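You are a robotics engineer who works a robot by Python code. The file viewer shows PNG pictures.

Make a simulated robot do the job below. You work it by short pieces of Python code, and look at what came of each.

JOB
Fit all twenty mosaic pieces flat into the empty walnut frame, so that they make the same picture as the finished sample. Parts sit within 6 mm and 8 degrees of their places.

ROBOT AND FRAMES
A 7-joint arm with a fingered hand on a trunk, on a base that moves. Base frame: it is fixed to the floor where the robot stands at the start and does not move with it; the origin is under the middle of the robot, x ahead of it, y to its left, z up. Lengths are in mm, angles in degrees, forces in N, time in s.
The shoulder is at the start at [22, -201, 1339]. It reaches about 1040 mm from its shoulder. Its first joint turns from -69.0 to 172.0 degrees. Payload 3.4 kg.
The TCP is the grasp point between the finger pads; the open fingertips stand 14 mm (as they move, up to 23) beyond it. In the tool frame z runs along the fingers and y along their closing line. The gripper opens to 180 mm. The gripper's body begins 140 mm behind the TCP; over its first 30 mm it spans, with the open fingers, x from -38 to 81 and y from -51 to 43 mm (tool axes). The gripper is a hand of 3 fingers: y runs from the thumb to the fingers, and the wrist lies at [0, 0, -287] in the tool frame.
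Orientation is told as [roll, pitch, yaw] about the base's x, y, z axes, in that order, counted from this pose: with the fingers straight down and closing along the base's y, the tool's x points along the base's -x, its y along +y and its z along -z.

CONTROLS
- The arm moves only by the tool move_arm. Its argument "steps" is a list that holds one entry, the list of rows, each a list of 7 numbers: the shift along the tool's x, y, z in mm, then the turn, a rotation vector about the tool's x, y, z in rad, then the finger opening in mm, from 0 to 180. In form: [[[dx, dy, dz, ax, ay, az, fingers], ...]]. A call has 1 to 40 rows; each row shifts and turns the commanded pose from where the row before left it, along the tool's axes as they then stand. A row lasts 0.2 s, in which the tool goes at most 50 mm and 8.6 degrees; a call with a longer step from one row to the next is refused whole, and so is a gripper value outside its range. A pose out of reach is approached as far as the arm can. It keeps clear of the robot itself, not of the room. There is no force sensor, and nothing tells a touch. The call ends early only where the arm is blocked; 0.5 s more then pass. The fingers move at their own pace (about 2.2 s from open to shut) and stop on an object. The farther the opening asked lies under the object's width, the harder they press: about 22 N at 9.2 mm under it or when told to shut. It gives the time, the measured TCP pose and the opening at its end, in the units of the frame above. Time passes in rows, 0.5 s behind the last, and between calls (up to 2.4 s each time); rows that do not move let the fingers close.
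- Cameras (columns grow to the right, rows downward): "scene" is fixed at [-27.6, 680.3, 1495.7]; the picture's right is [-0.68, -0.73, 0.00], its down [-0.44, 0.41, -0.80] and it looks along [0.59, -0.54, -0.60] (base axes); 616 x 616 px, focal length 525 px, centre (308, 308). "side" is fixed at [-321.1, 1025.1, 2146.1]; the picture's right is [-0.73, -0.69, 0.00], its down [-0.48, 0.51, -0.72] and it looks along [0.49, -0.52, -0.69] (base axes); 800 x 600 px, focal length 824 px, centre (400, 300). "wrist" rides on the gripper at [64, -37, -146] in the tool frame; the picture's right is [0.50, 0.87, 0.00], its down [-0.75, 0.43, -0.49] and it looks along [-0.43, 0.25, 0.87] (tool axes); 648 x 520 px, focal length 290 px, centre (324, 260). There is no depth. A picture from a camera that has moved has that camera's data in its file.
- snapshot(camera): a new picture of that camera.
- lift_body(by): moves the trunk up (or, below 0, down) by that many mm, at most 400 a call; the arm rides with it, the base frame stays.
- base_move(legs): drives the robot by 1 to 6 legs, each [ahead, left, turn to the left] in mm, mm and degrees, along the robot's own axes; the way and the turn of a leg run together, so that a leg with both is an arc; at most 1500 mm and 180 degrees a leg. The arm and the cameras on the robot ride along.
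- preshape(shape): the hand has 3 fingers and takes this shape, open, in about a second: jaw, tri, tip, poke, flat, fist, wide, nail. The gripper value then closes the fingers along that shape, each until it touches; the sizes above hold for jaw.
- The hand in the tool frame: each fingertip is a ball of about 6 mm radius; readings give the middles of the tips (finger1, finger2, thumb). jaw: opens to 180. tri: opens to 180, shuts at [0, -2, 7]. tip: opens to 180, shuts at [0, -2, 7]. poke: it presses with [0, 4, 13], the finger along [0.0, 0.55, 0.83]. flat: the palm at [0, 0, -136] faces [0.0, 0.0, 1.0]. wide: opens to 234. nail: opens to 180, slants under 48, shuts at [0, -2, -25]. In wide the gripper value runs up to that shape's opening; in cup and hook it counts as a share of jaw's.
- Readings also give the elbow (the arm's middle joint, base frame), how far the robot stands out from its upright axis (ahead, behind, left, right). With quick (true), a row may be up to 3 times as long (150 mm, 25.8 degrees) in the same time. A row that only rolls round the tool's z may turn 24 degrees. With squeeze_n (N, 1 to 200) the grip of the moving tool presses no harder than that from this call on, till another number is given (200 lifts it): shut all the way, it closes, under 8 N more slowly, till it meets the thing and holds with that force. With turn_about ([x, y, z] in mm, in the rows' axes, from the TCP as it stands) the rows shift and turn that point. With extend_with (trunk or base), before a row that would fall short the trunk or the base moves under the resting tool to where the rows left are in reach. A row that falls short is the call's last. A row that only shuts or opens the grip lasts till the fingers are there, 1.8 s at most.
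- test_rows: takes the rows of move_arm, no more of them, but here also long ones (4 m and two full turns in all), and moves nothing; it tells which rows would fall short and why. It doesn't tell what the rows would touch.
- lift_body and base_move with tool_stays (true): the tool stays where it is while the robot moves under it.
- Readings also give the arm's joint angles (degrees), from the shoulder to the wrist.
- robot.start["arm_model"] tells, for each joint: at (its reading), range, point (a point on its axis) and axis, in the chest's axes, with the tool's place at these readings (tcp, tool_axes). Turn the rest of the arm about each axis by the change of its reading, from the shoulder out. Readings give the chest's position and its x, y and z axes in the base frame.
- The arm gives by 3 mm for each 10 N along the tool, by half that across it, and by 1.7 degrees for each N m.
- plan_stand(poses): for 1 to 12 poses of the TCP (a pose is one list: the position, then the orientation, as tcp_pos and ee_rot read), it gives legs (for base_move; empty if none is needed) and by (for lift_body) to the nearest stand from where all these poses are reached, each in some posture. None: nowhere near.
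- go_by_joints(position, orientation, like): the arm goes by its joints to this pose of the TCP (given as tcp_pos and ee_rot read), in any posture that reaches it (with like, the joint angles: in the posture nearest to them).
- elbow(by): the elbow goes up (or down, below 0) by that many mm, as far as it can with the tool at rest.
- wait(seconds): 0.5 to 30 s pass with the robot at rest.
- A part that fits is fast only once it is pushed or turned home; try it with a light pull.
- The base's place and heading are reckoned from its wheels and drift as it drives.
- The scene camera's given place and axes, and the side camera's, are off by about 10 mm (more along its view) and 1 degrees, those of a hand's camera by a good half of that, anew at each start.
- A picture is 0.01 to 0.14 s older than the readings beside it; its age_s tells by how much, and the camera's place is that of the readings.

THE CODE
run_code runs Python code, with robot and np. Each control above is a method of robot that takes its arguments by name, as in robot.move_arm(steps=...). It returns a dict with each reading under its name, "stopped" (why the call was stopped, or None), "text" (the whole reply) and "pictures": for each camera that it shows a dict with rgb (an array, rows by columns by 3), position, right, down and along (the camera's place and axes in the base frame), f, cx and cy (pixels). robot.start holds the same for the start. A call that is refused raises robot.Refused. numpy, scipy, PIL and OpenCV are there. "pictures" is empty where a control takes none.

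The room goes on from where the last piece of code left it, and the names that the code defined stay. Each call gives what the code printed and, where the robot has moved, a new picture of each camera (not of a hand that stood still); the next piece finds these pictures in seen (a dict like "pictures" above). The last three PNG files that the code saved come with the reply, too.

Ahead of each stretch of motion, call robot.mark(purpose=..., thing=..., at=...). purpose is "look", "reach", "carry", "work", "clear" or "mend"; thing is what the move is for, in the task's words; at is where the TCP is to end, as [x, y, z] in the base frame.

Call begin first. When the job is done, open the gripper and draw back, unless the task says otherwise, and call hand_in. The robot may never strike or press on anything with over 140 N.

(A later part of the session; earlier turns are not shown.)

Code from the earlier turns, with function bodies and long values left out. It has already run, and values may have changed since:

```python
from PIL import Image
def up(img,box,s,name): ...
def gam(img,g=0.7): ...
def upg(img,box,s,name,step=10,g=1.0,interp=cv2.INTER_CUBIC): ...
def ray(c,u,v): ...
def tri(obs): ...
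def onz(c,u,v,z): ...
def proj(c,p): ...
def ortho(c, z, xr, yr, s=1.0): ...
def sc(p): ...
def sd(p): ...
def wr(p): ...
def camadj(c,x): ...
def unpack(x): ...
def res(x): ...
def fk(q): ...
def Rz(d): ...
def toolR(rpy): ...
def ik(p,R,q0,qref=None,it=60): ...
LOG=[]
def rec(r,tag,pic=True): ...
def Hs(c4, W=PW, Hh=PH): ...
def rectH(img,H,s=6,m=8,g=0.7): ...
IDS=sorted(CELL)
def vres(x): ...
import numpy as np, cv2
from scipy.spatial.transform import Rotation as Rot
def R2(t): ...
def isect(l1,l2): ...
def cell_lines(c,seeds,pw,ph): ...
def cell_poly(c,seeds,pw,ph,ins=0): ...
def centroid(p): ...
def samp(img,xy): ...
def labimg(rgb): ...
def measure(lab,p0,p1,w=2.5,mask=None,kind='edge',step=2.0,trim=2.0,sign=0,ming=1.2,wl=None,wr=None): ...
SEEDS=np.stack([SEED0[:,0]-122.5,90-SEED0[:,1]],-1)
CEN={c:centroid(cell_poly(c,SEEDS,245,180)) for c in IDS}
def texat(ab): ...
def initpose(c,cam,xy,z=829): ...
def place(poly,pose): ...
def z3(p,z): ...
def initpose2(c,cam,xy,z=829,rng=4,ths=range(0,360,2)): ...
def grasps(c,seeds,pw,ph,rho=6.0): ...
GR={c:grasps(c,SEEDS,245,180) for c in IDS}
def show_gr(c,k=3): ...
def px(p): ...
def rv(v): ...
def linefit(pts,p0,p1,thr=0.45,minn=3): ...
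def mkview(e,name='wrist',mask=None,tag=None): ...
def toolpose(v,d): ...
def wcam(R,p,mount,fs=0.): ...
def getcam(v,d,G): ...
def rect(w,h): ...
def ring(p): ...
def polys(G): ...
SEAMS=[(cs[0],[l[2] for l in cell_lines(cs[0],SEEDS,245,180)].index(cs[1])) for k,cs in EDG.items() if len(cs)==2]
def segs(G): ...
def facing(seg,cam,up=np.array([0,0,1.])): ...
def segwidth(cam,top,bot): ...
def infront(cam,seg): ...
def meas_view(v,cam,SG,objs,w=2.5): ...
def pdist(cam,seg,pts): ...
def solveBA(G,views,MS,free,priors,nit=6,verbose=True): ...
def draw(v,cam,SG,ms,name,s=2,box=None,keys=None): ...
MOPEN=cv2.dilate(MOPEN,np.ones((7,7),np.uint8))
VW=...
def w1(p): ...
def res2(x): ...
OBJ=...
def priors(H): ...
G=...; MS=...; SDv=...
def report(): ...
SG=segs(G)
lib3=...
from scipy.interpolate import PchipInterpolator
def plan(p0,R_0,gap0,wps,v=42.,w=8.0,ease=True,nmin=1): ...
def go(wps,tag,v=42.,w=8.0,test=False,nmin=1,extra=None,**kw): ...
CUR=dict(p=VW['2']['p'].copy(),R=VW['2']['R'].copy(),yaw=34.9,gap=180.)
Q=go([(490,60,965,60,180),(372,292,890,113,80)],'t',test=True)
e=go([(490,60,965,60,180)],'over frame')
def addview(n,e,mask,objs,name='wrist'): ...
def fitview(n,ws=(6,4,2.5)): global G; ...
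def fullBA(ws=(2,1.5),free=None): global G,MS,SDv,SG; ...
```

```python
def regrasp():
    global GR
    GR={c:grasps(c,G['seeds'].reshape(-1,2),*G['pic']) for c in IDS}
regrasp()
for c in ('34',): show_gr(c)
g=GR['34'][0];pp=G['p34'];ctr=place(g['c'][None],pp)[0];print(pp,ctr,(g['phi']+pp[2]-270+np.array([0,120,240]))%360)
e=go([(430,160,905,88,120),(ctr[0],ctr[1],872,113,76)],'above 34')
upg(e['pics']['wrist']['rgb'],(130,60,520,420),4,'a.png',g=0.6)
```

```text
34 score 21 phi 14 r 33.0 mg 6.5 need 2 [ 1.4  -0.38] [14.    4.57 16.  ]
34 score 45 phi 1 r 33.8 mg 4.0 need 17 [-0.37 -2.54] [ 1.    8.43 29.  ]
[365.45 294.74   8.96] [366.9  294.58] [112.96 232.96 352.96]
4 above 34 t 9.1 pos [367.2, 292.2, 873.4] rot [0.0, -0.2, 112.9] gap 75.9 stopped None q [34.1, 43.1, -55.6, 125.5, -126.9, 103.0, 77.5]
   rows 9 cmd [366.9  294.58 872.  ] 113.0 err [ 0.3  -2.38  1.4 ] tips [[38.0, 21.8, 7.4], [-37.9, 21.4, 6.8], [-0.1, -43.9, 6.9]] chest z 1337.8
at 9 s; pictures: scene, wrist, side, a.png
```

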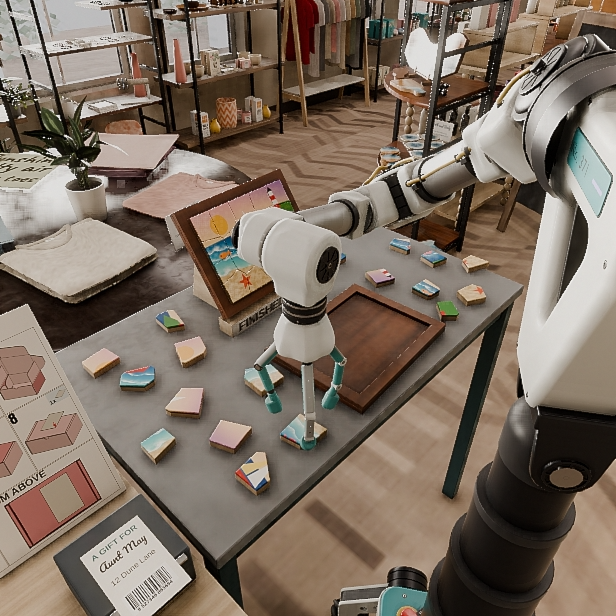

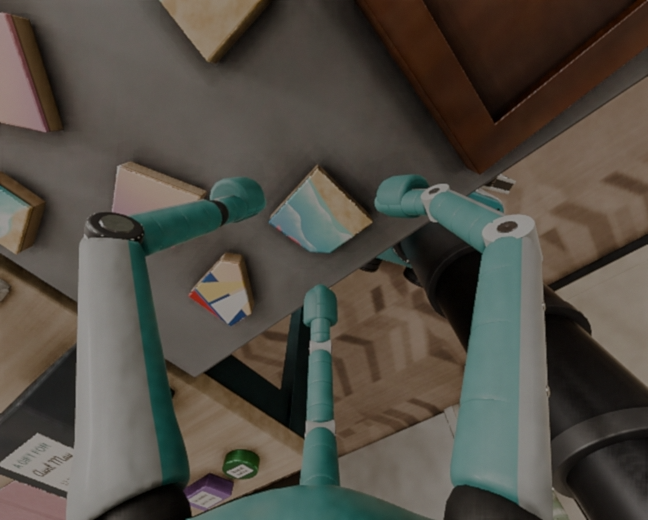

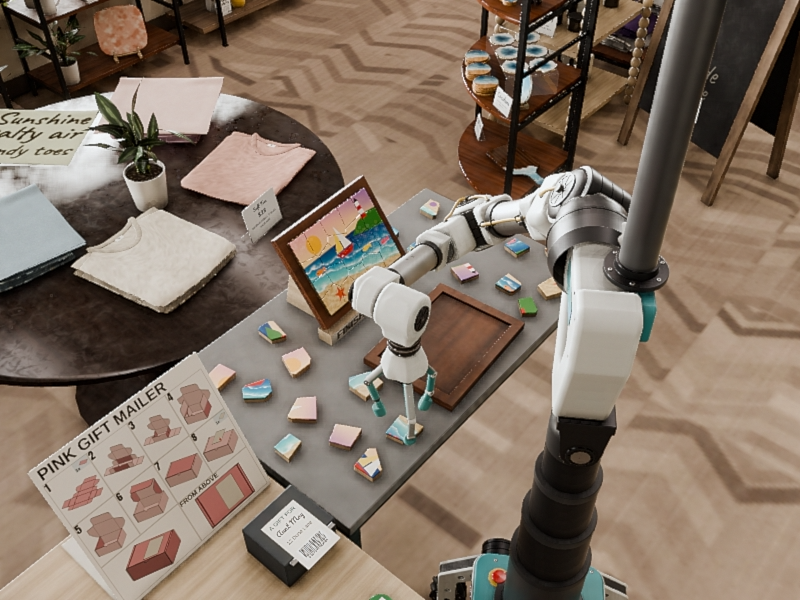

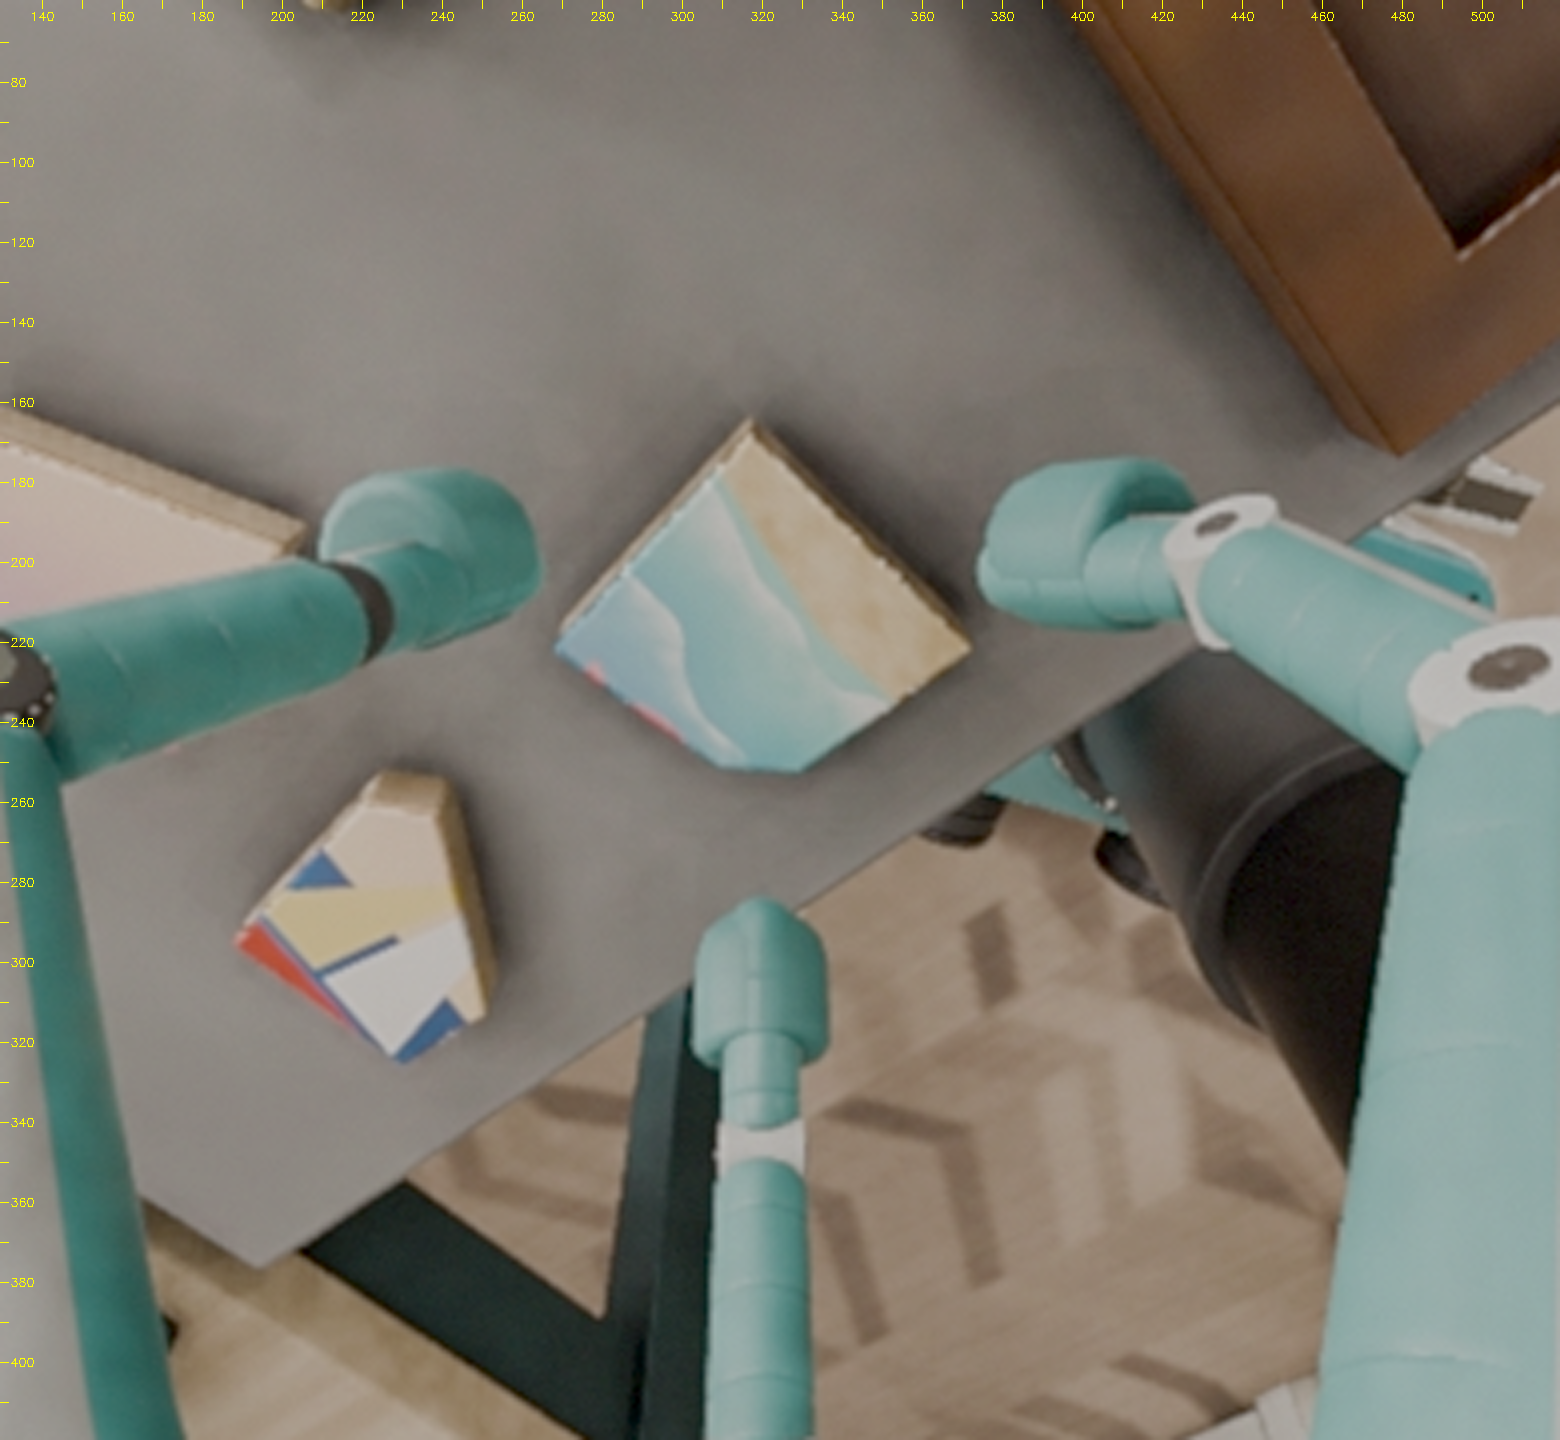

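```python
e=LOG[4];print(e['elbow'])
im=e['pics']['wrist']['rgb']
a=upg(im,(0,0,110,150),8,'a.png',g=0.6);b=upg(im,(0,150,70,300),8,'a.png',g=0.6)
Image.fromarray(np.hstack([a,b])).save('a.png')
upg(im,(100,0,290,220),6,'b.png',g=0.6)
upg(e['pics']['scene']['rgb'],(235,340,365,470),10,'c.png',g=0.7)
```

```text
[465.8, -43.0, 1102.3]
Traceback (most recent call last):
  File "code23", line 7, in <module>
    upg(e['pics']['scene']['rgb'],(235,340,365,470),10,'c.png',g=0.7)
        ~~~~~~~~~^^^^^^^^^
KeyError: 'scene'
at 9 s; pictures: a.png, b.png
```

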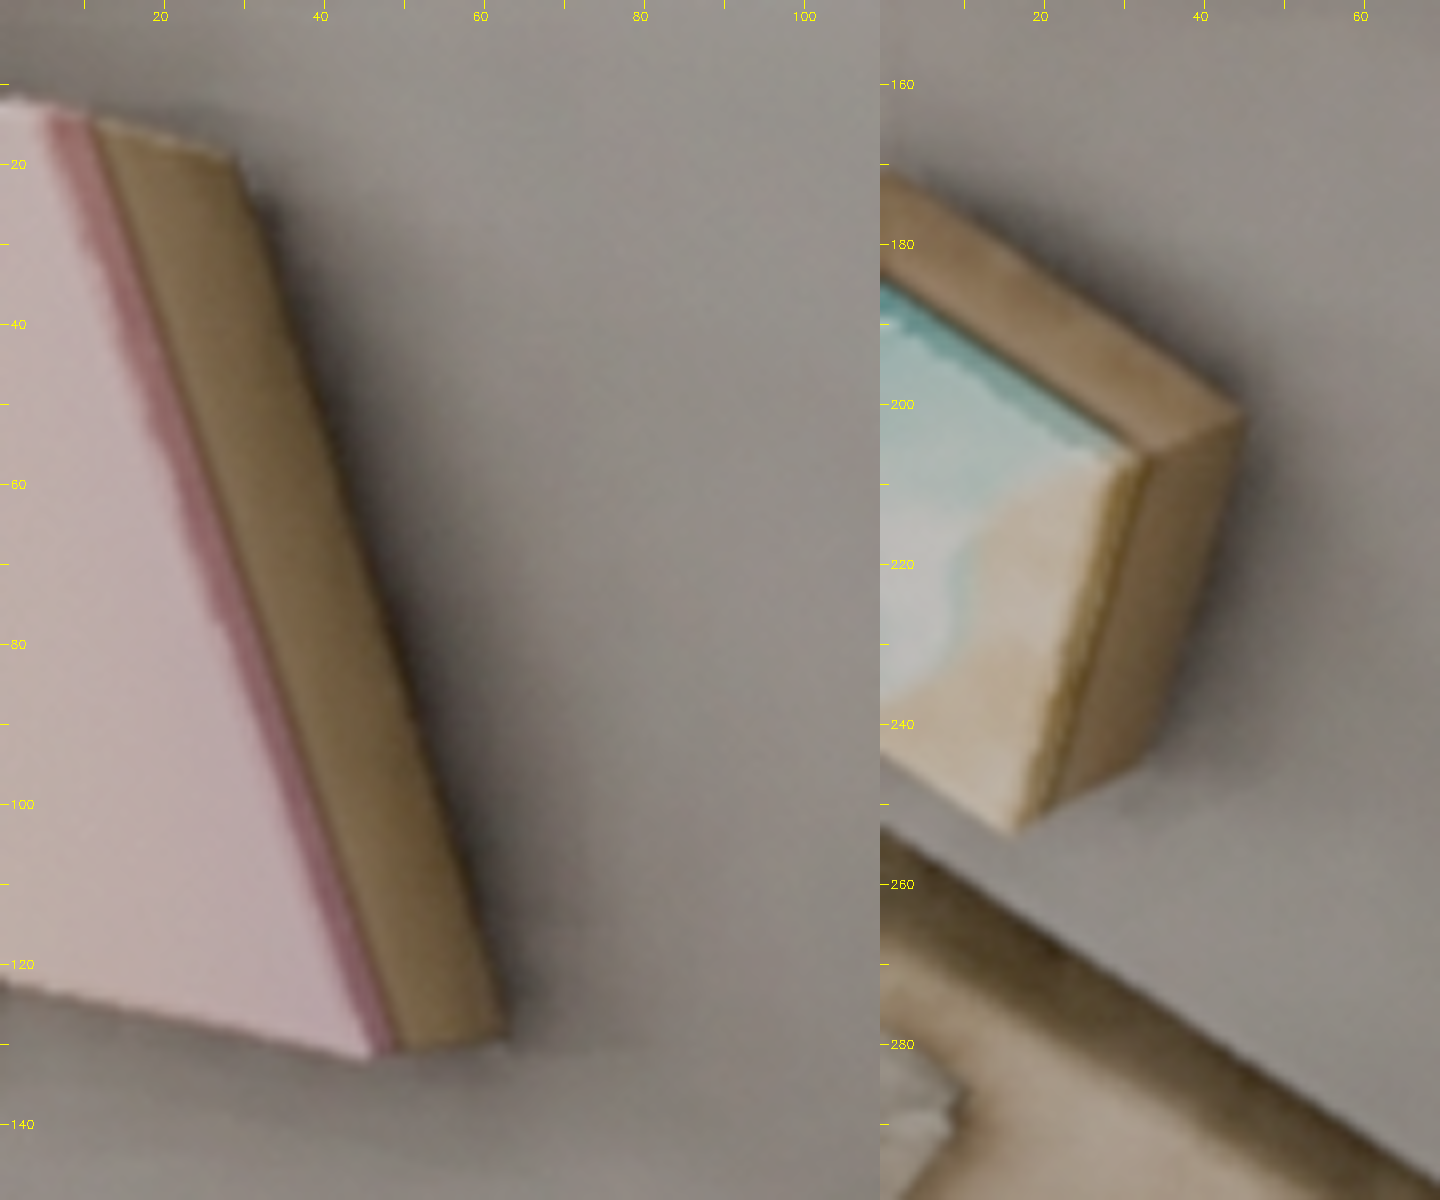

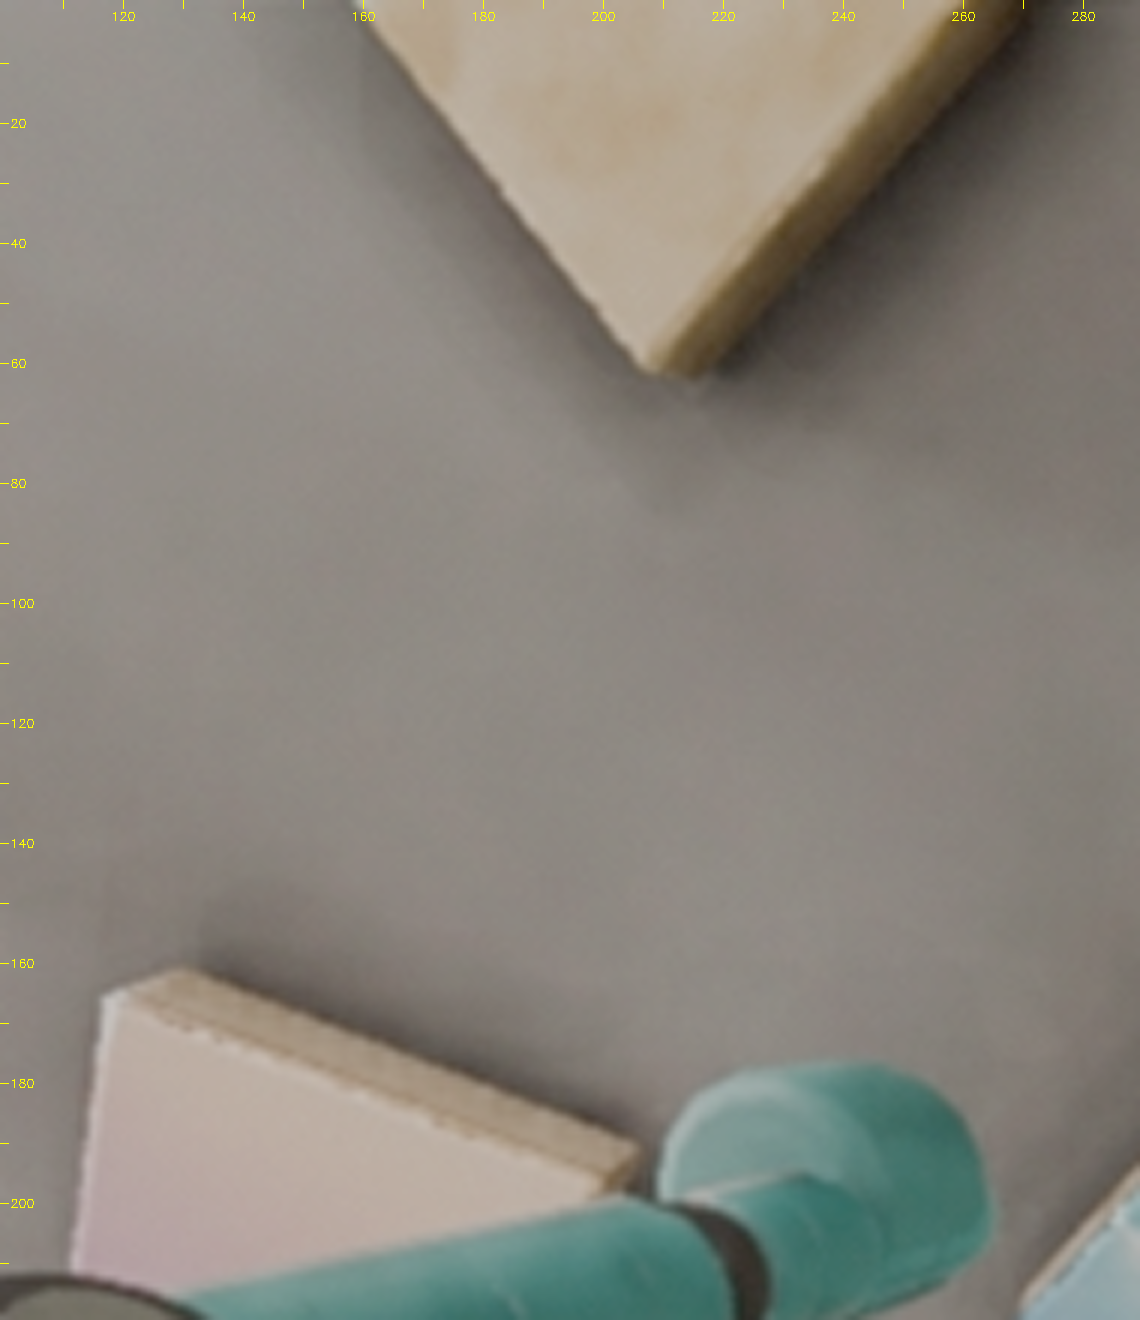

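```python
def segs(G):
    o={};PL=polys(G);zt,th,zf,zfl=G['z'];sd_=G['seeds'].reshape(-1,2)
    for c in IDS:
        o['t'+c]=ring(z3(place(PL[c],G['p'+c]),zt+th))
        o['b'+c]=ring(z3(place(bottom_poly(c,G),G['p'+c]),zt))
    fi,fo=place(rect(*G['fdim'][:2]),G['frame']),place(rect(*G['fdim'][2:]),G['frame'])
    o['fi']=ring(z3(fi,zt+zf));o['fo']=ring(z3(fo,zt+zf));o['ff']=ring(z3(fi,zt+zfl));o['fb']=ring(z3(fo,zt))
    sp=G['sample'];Rs=Rz(sp[3])@rv([sp[4],0,0])@Rz(sp[5])
    f=lambda p:z3(p,0)@Rs.T+sp[:3]
    o['so']=ring(f(rect(*(G['pic']-2*G['ins'][0]))))
    full={c:ring(f(cell_poly(c,sd_,*G['pic']))) for c in IDS}
    o['ss']=np.array([full[c][i] for c,i in SEAMS])
    return o
def bottom_poly(c,G): return cell_poly(c,G['seeds'].reshape(-1,2),*G['pic'],G['bins'][0])-CEN[c]
G['bins']=np.array([0.5])
def mk_mask(pls,d=7):
    m=np.zeros((520,648),np.uint8)
    for pl in pls: cv2.fillPoly(m,[np.round(pl).astype(np.int32)],1)
    return cv2.dilate(m,np.ones((d,d),np.uint8))
PL76=np.array([(85,218),(105,210),(130,215),(209,199),(212,186),(225,178),(245,176),(259,184),(266,200),(259,212),(228,224),(146,256),(172,415),(190,478),(240,492),(302,484),(306,400),(308,330),(302,318),(303,295),(320,283),(336,295),(338,318),(331,330),(334,400),(340,484),(400,493),(443,507),(450,480),(465,360),(482,253),(428,218),(400,218),(380,212),(373,202),(380,184),(392,175),(415,173),(428,184),(448,183),(450,191),(496,215),(530,214),(543,260),(549,400),(553,520),(72,520),(77,240)])
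M76=mk_mask([PL76])
addview('4',LOG[4],M76,['frame','34','12','03','02','20','33'])
def priors(H):
    r=[H['mount']/[4,4,4,.5,.5,.5],H['fs']/0.0005,(H['ins']-0.2)/0.5,H['bins']/5,[H['sample'][5]/0.2],(H['z'][3:]-8)/5]
    for n,v in VW.items():
        s=[10,10,10,1,1,1] if v['kind']!='wrist' else ([4,4,.4,.08,.08,.5] if n=='0' else [3,3,.4,.08,.08,.4] if n=='1' else [.4,.4,.4,.08,.08,.08])
        r.append(H['v'+n]/s)
    r.append((H['seeds']-(SEEDS*[250/245,183.6/180]).ravel())/5)
    return np.concatenate(r)
print(VW['4']['pc']-VW['4']['pr'])
fitview('4');fullBA((2,1.5,1.5));print(G['bins'],SDv['bins'])
draw(VW['4'],getcam(VW['4'],G['v4'],G),SG,MS['4'],'a.png',2.5,(0,0,648,380),keys=list(SG))
upg(robot.snapshot(camera='scene')['pictures']['scene']['rgb'],(235,340,365,470),10,'c.png',g=0.7)
```

```text
[-1.06  1.23 -0.55]
4 [ 0.35 -0.66  0.89  0.05  0.07  0.08]
n 970 med 0.46 out 0.032 prior 15.4
n 998 med 0.47 out 0.027 prior 15.3
n 998 med 0.47 out 0.025 prior 15.2
mount [ 1.5  -1.63 -1.55 -0.41  0.3  -0.37] +- [0.69 0.7  3.49 0.04 0.04 0.15]
fs [0.] +- [0.]
pic [250.48 184.29] +- [0.45 0.35]
ins [0.08] +- [0.03]
z [810.41  14.07  19.12  11.88] +- [3.59 0.22 0.24 0.36]
frame [459.49  58.38 -83.55] +- [0.52 0.57 0.15]
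fdim [250.78 183.88 294.08 227.14] +- [0.45 0.35 0.51 0.4 ]
sample [730.13  82.93 948.72 -85.06  54.91   0.08] +- [0.82 1.12 3.54 0.16 0.1  0.07]
S [-13.51   1.54  -4.36  -0.32   0.2   -0.97] 109
D [ 5.75  8.39 -5.26  0.14 -0.43 -0.62] 81
0 [-1.73 -4.29 -0.08 -0.04  0.07 -0.16] 62
1 [ 0.75 -1.22 -0.23 -0.02  0.03 -0.06] 79
2 [ 0.01  0.12  0.18 -0.02  0.02 -0.04] 79
3 [-0.03 -0.07 -0.11  0.07 -0.02  0.04] 61
4 [ 0.03 -0.    0.26  0.04  0.06  0.02] 28
[0.22] [0.15]
at 9 s; pictures: a.png, c.png
```

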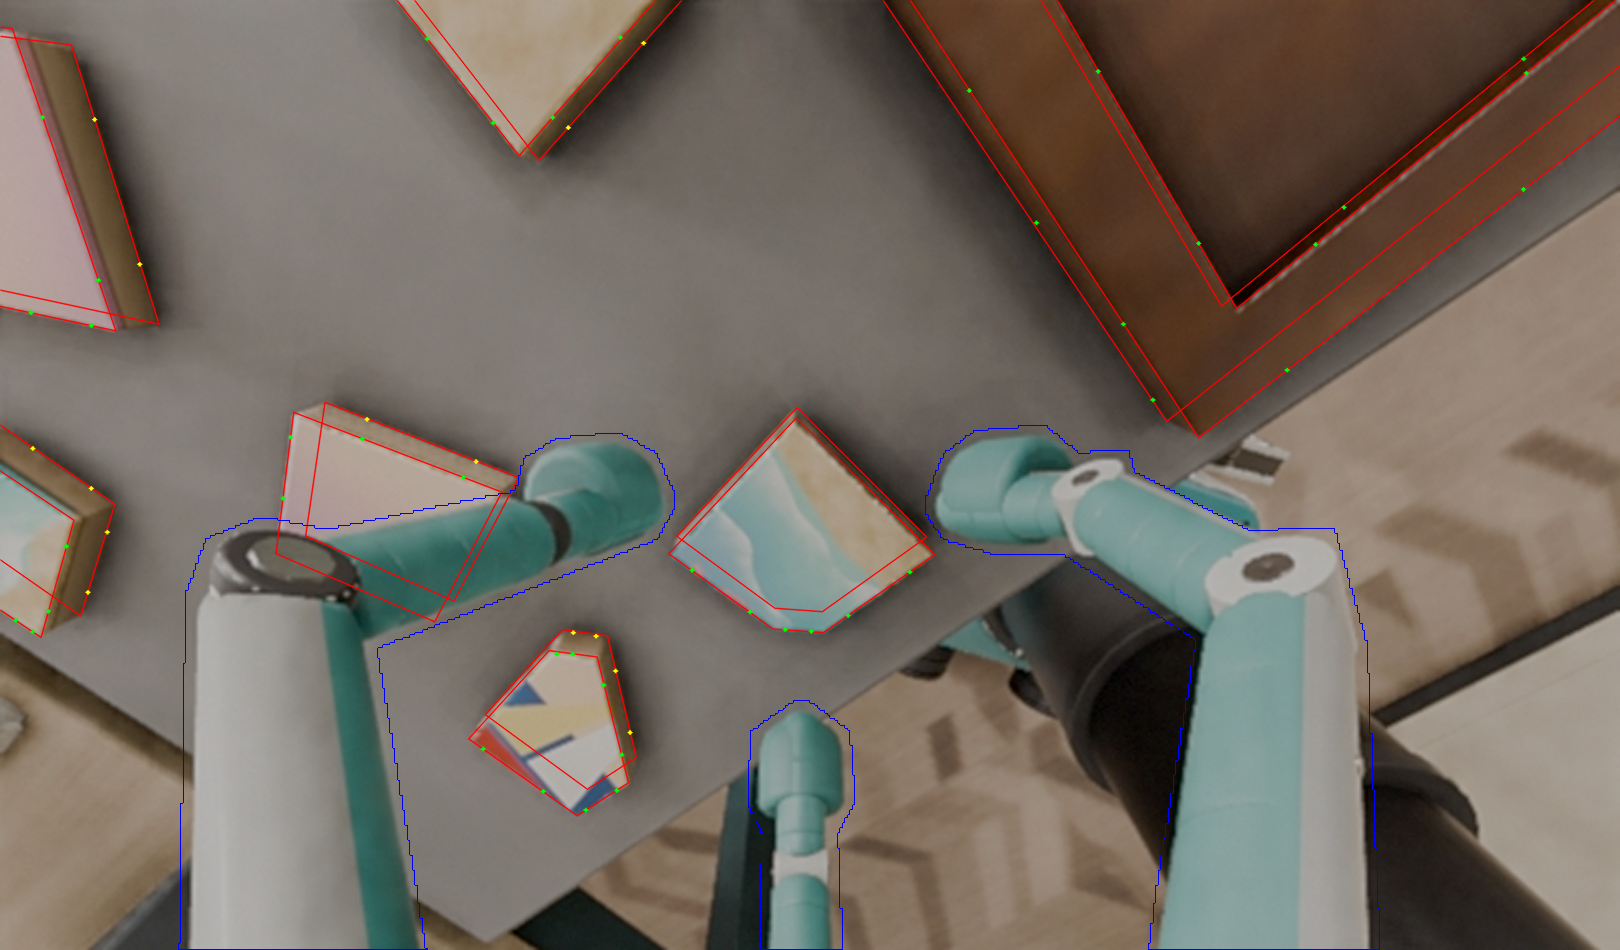

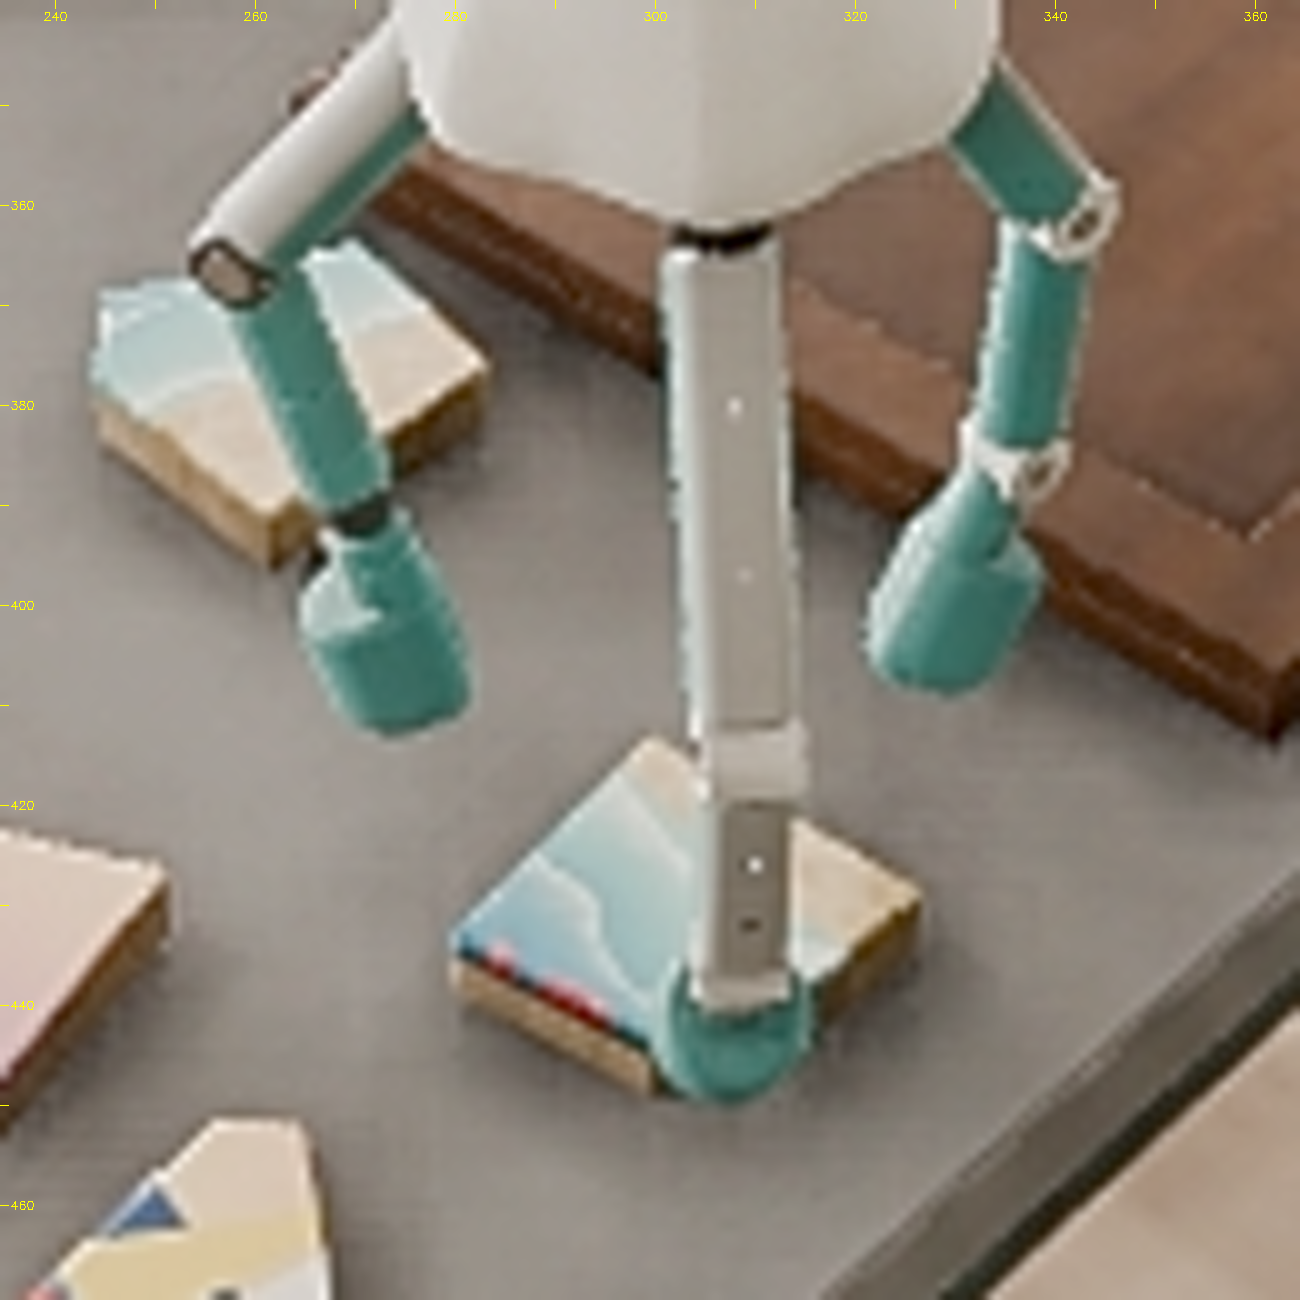

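```python
from PIL import ImageDraw
def lin(rgb): return (rgb.astype(np.float32)/255)**2.2
def profile(cam,img,seg,nvec,o,t0=0.1,t1=0.9,mask=None):
    t=np.linspace(t0,t1,200);base=seg[0]+t[:,None]*(seg[1]-seg[0])
    uv=proj(cam,base[:,None,:]+o[None,:,None]*nvec)
    ok=((uv>3)&(uv<[img.shape[1]-3,img.shape[0]-3])).all((1,2))
    if mask is not None:
        u=np.clip(uv.astype(int),0,[647,519]);ok&=(mask[u[...,1],u[...,0]]==0).all(1)
    if ok.sum()<10: return None
    return samp(img,uv[ok]).mean(0)
def plot(curves,name,W=1400,Hh=260):
    ims=[]
    for title,o,y,marks in curves:
        a=np.full((Hh,W//2,3),255,np.uint8);f=lambda x:int((x-o[0])/(o[-1]-o[0])*(W//2-1))
        for k in range(int(np.ceil(o[0])),int(o[-1])+1):
            cv2.line(a,(f(k),0),(f(k),Hh),(225,225,225) if k else (150,150,150),1);cv2.putText(a,str(k),(f(k)+2,Hh-4),0,0.4,(0,0,0))
        for m in marks: cv2.line(a,(f(m),0),(f(m),Hh),(255,0,0),1)
        cv2.polylines(a,[np.array([(f(x),int(Hh-15-(Hh-30)*v/y.max())) for x,v in zip(o,y)])],False,(0,0,200),2)
        cv2.putText(a,title,(5,15),0,0.5,(0,0,0));ims.append(a)
    if len(ims)%2: ims.append(ims[-1]*0)
    Image.fromarray(np.vstack([np.hstack(ims[i:i+2]) for i in range(0,len(ims),2)])).save(name)
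cur=[];o=np.arange(-8,5.01,0.1)
for n in ('3','4','2'):
    cam=getcam(VW[n],G['v'+n],G)
    for i,nm in enumerate('TRBL'):
        sg=SG['fi'][i];nv=np.cross([0,0,1],sg[1]-sg[0]);nv/=np.linalg.norm(nv)
        p=profile(cam,cam['rgb'].astype(np.float32),sg,nv,o,0.03,0.97,VW[n]['mask'])
        if p is None: continue
        dd=(cam['position']-sg[0]);sl=(dd@nv)/dd[2]
        cur.append(('view %s wall %s slope %.2f'%(n,nm,sl),o,p.mean(1),[sl*(G['z'][2]-G['z'][3])]))
plot(cur,'a.png')
cur=[];o=np.arange(-4,4.01,0.05);sp=G['sample'];nrm=(Rz(sp[3])@rv([sp[4],0,0]))[:,2]
for n in ('3','2'):
    cam=getcam(VW[n],G['v'+n],G)
    for k,(c,i) in enumerate(SEAMS):
        sg=SG['ss'][k]
        if np.linalg.norm(sg[1]-sg[0])<28: continue
        nv=np.cross(nrm,sg[1]-sg[0]);nv/=np.linalg.norm(nv);dd=cam['position']-sg.mean(0);sl=(dd@nv)/(dd@nrm)
        if abs(sl)>0.45: continue
        p=profile(cam,lin(cam['rgb']),sg,nv,o,0.1,0.9,VW[n]['mask'])
        if p is None: continue
        y=p.mean(1);bg=np.polyval(np.polyfit(o[np.abs(o)>2.5],y[np.abs(o)>2.5],1),o)
        print(n,c,i,'slope %.2f width %.2f'%(sl,((1-y/bg)*0.05)[np.abs(o)<2.5].sum()))
```

```text
3 10 4 slope 0.04 width 1.57
3 11 3 slope -0.10 width 1.07
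3 22 4 slope -0.15 width 0.67
3 32 2 slope 0.21 width 0.57
3 33 2 slope -0.00 width 0.58
2 01 1 slope 0.36 width 0.83
2 01 3 slope -0.39 width 0.71
2 02 1 slope 0.10 width 0.71
2 13 3 slope -0.14 width 0.31
2 22 2 slope 0.20 width 1.02
2 23 2 slope 0.03 width 0.80
2 30 2 slope 0.21 width 1.03
2 32 2 slope 0.16 width 0.44
2 33 2 slope -0.14 width 0.96
at 9 s; pictures: a.png
```

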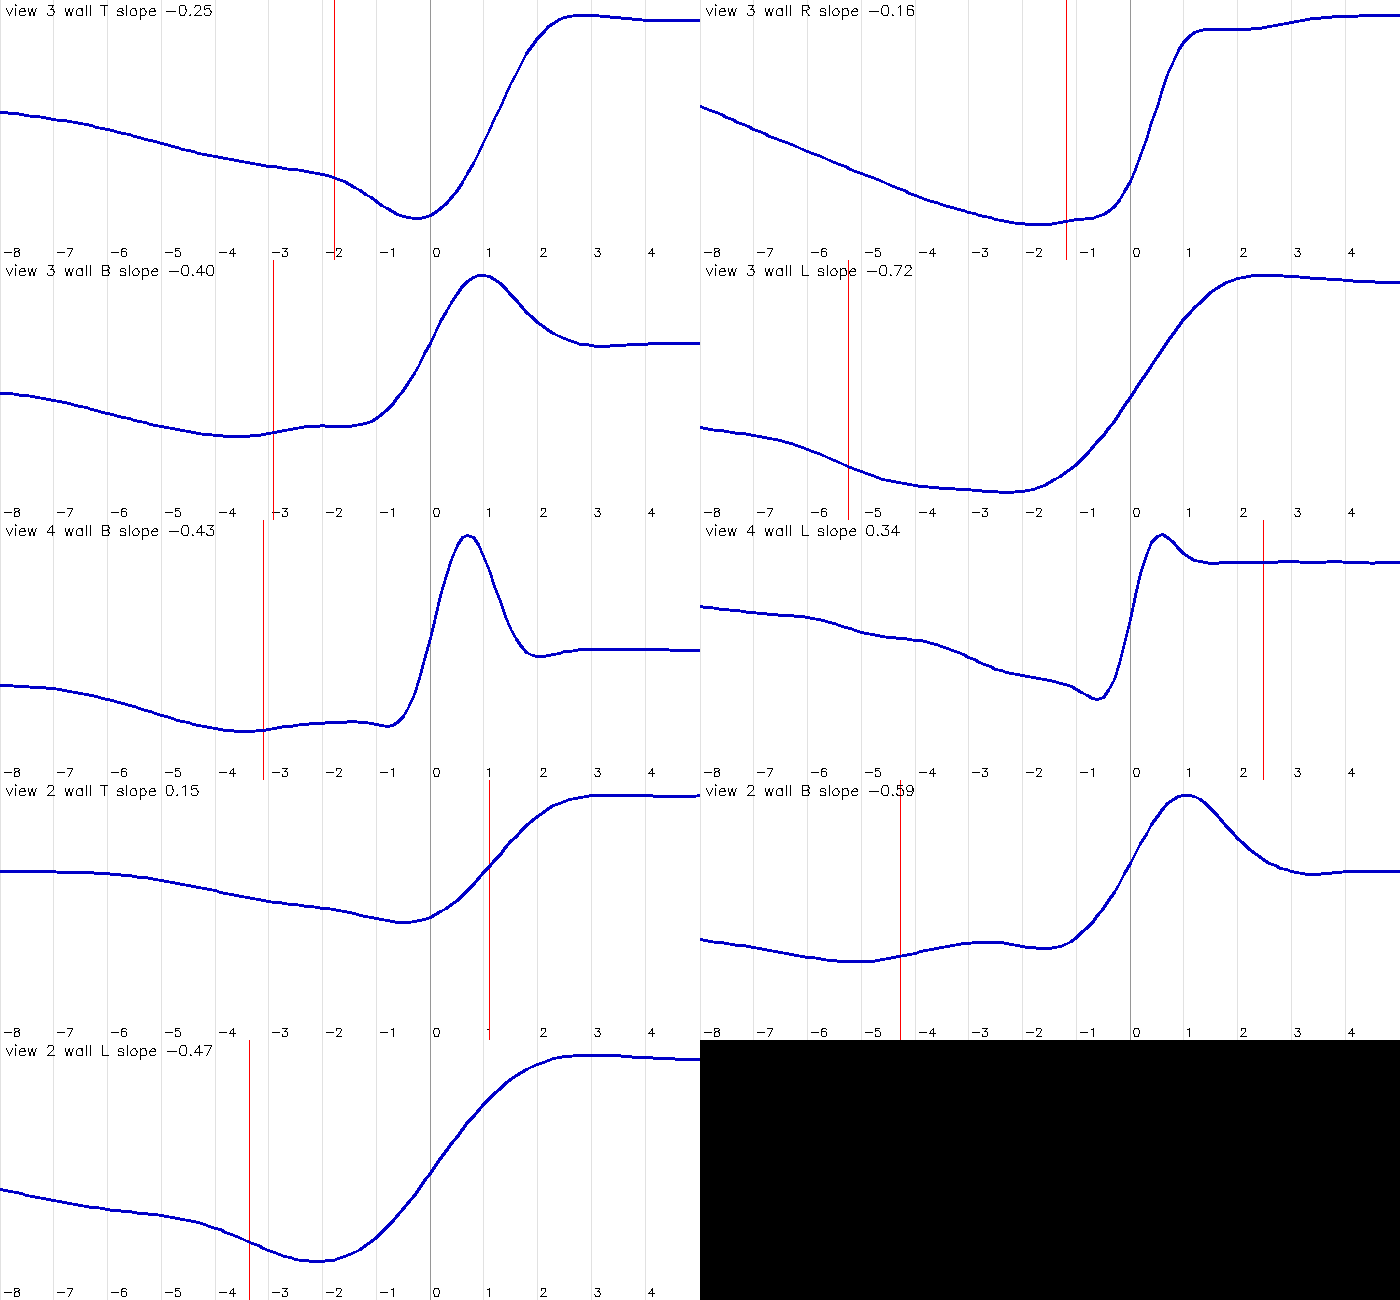

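```python
e=LOG[4]
for nm in ('scene','side'): e['pics'][nm]=robot.snapshot(camera=nm)['pictures'][nm]
def ballcontour(cam,c,r):
    d=c-cam['position'];L=np.linalg.norm(d);d/=L;u=np.cross(d,[0.3,0.5,0.8]);u/=np.linalg.norm(u);w=np.cross(d,u)
    t=np.linspace(0,2*np.pi,40)[:,None];k=r/L
    return proj(cam,c-d*r*k+r*np.sqrt(1-k*k)*(np.cos(t)*u+np.sin(t)*w))
def showballs(cam,img,R,p,tips,box,s,name,rad=6.):
    x0,y0,x1,y1=box;a=cv2.resize(gam(img,0.7)[y0:y1,x0:x1],None,fx=s,fy=s,interpolation=cv2.INTER_CUBIC).copy()
    for t in tips:
        q=ballcontour(cam,p+R@np.array(t),rad);cv2.polylines(a,[np.round(((q-[x0,y0])*s-.5)*16).astype(np.int32)],True,(255,0,0),1,cv2.LINE_AA,4)
    Image.fromarray(a).save(name);return a
R4,p4=toolpose(VW['4'],G['v4'])
showballs(getcam(VW['S'],G['vS'],G),e['pics']['scene']['rgb'],R4,p4,e['fingertips'],(250,375,350,460),12,'a.png')
showballs(getcam(VW['D'],G['vD'],G),e['pics']['side']['rgb'],R4,p4,e['fingertips'],(355,375,450,460),12,'b.png')
showballs(getcam(VW['4'],G['v4'],G),e['pics']['wrist']['rgb'],R4,p4,e['fingertips'],(200,160,450,345),6,'c.png')
```

```text
at 9 s; pictures: a.png, b.png, c.png
```

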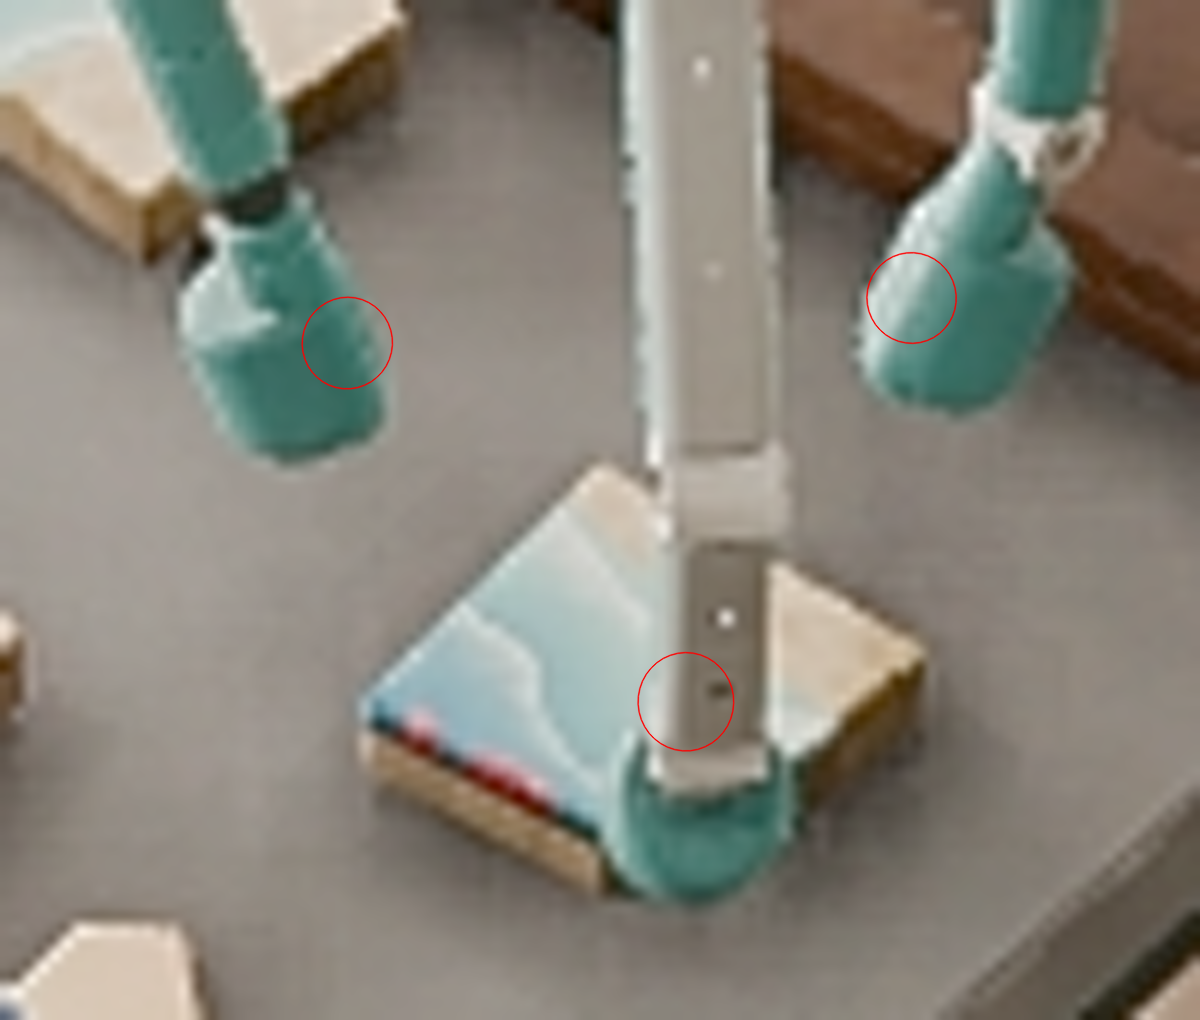

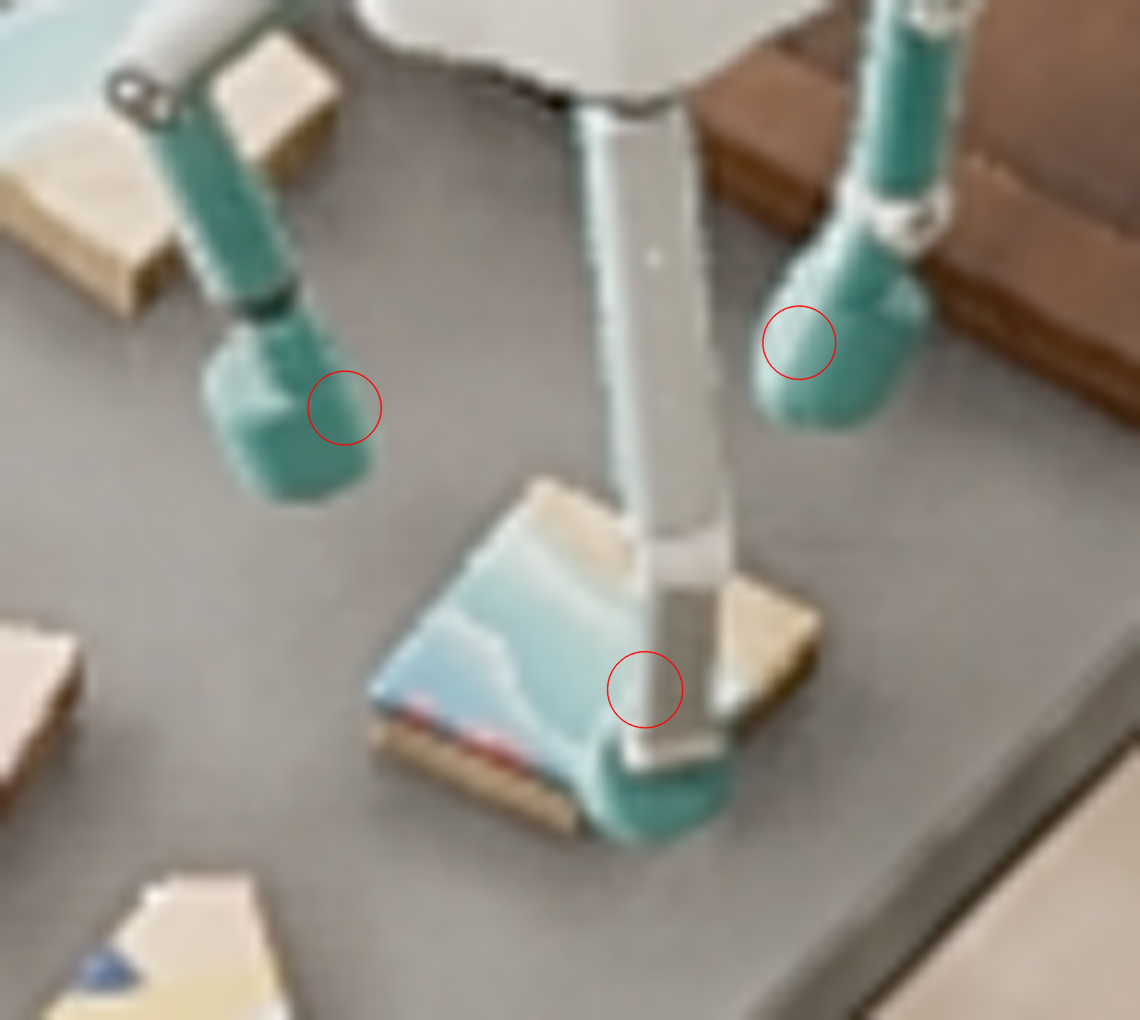

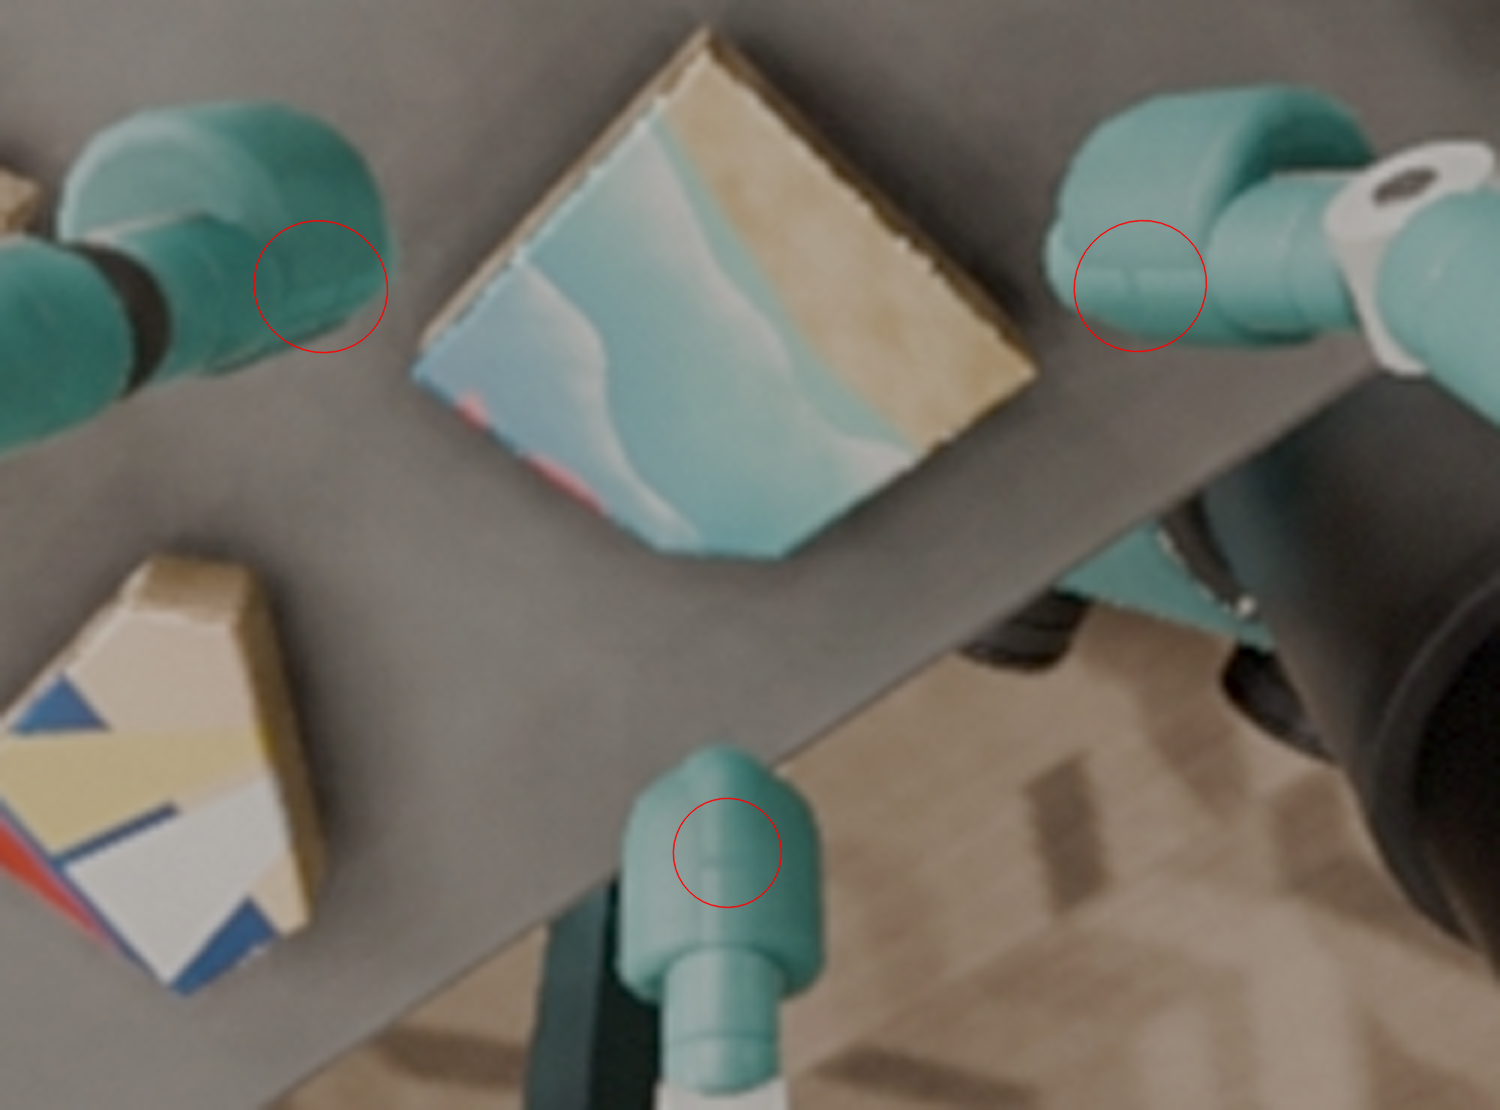

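```python
e=LOG[0];R_,p_=toolpose(VW['0'],G['v0'])
showballs(getcam(VW['S'],G['vS'],G),e['pics']['scene']['rgb'],R_,p_,e['fingertips'],(475,105,590,180),12,'a.png')
showballs(getcam(VW['D'],G['vD'],G),e['pics']['side']['rgb'],R_,p_,e['fingertips'],(550,105,650,185),12,'b.png')
showballs(getcam(VW['0'],G['v0'],G),LOG[3]['pics']['wrist']['rgb'],R_,p_,e['fingertips'],(100,110,540,400),3.5,'c.png')
```

```text
at 9 s; pictures: a.png, b.png, c.png
```

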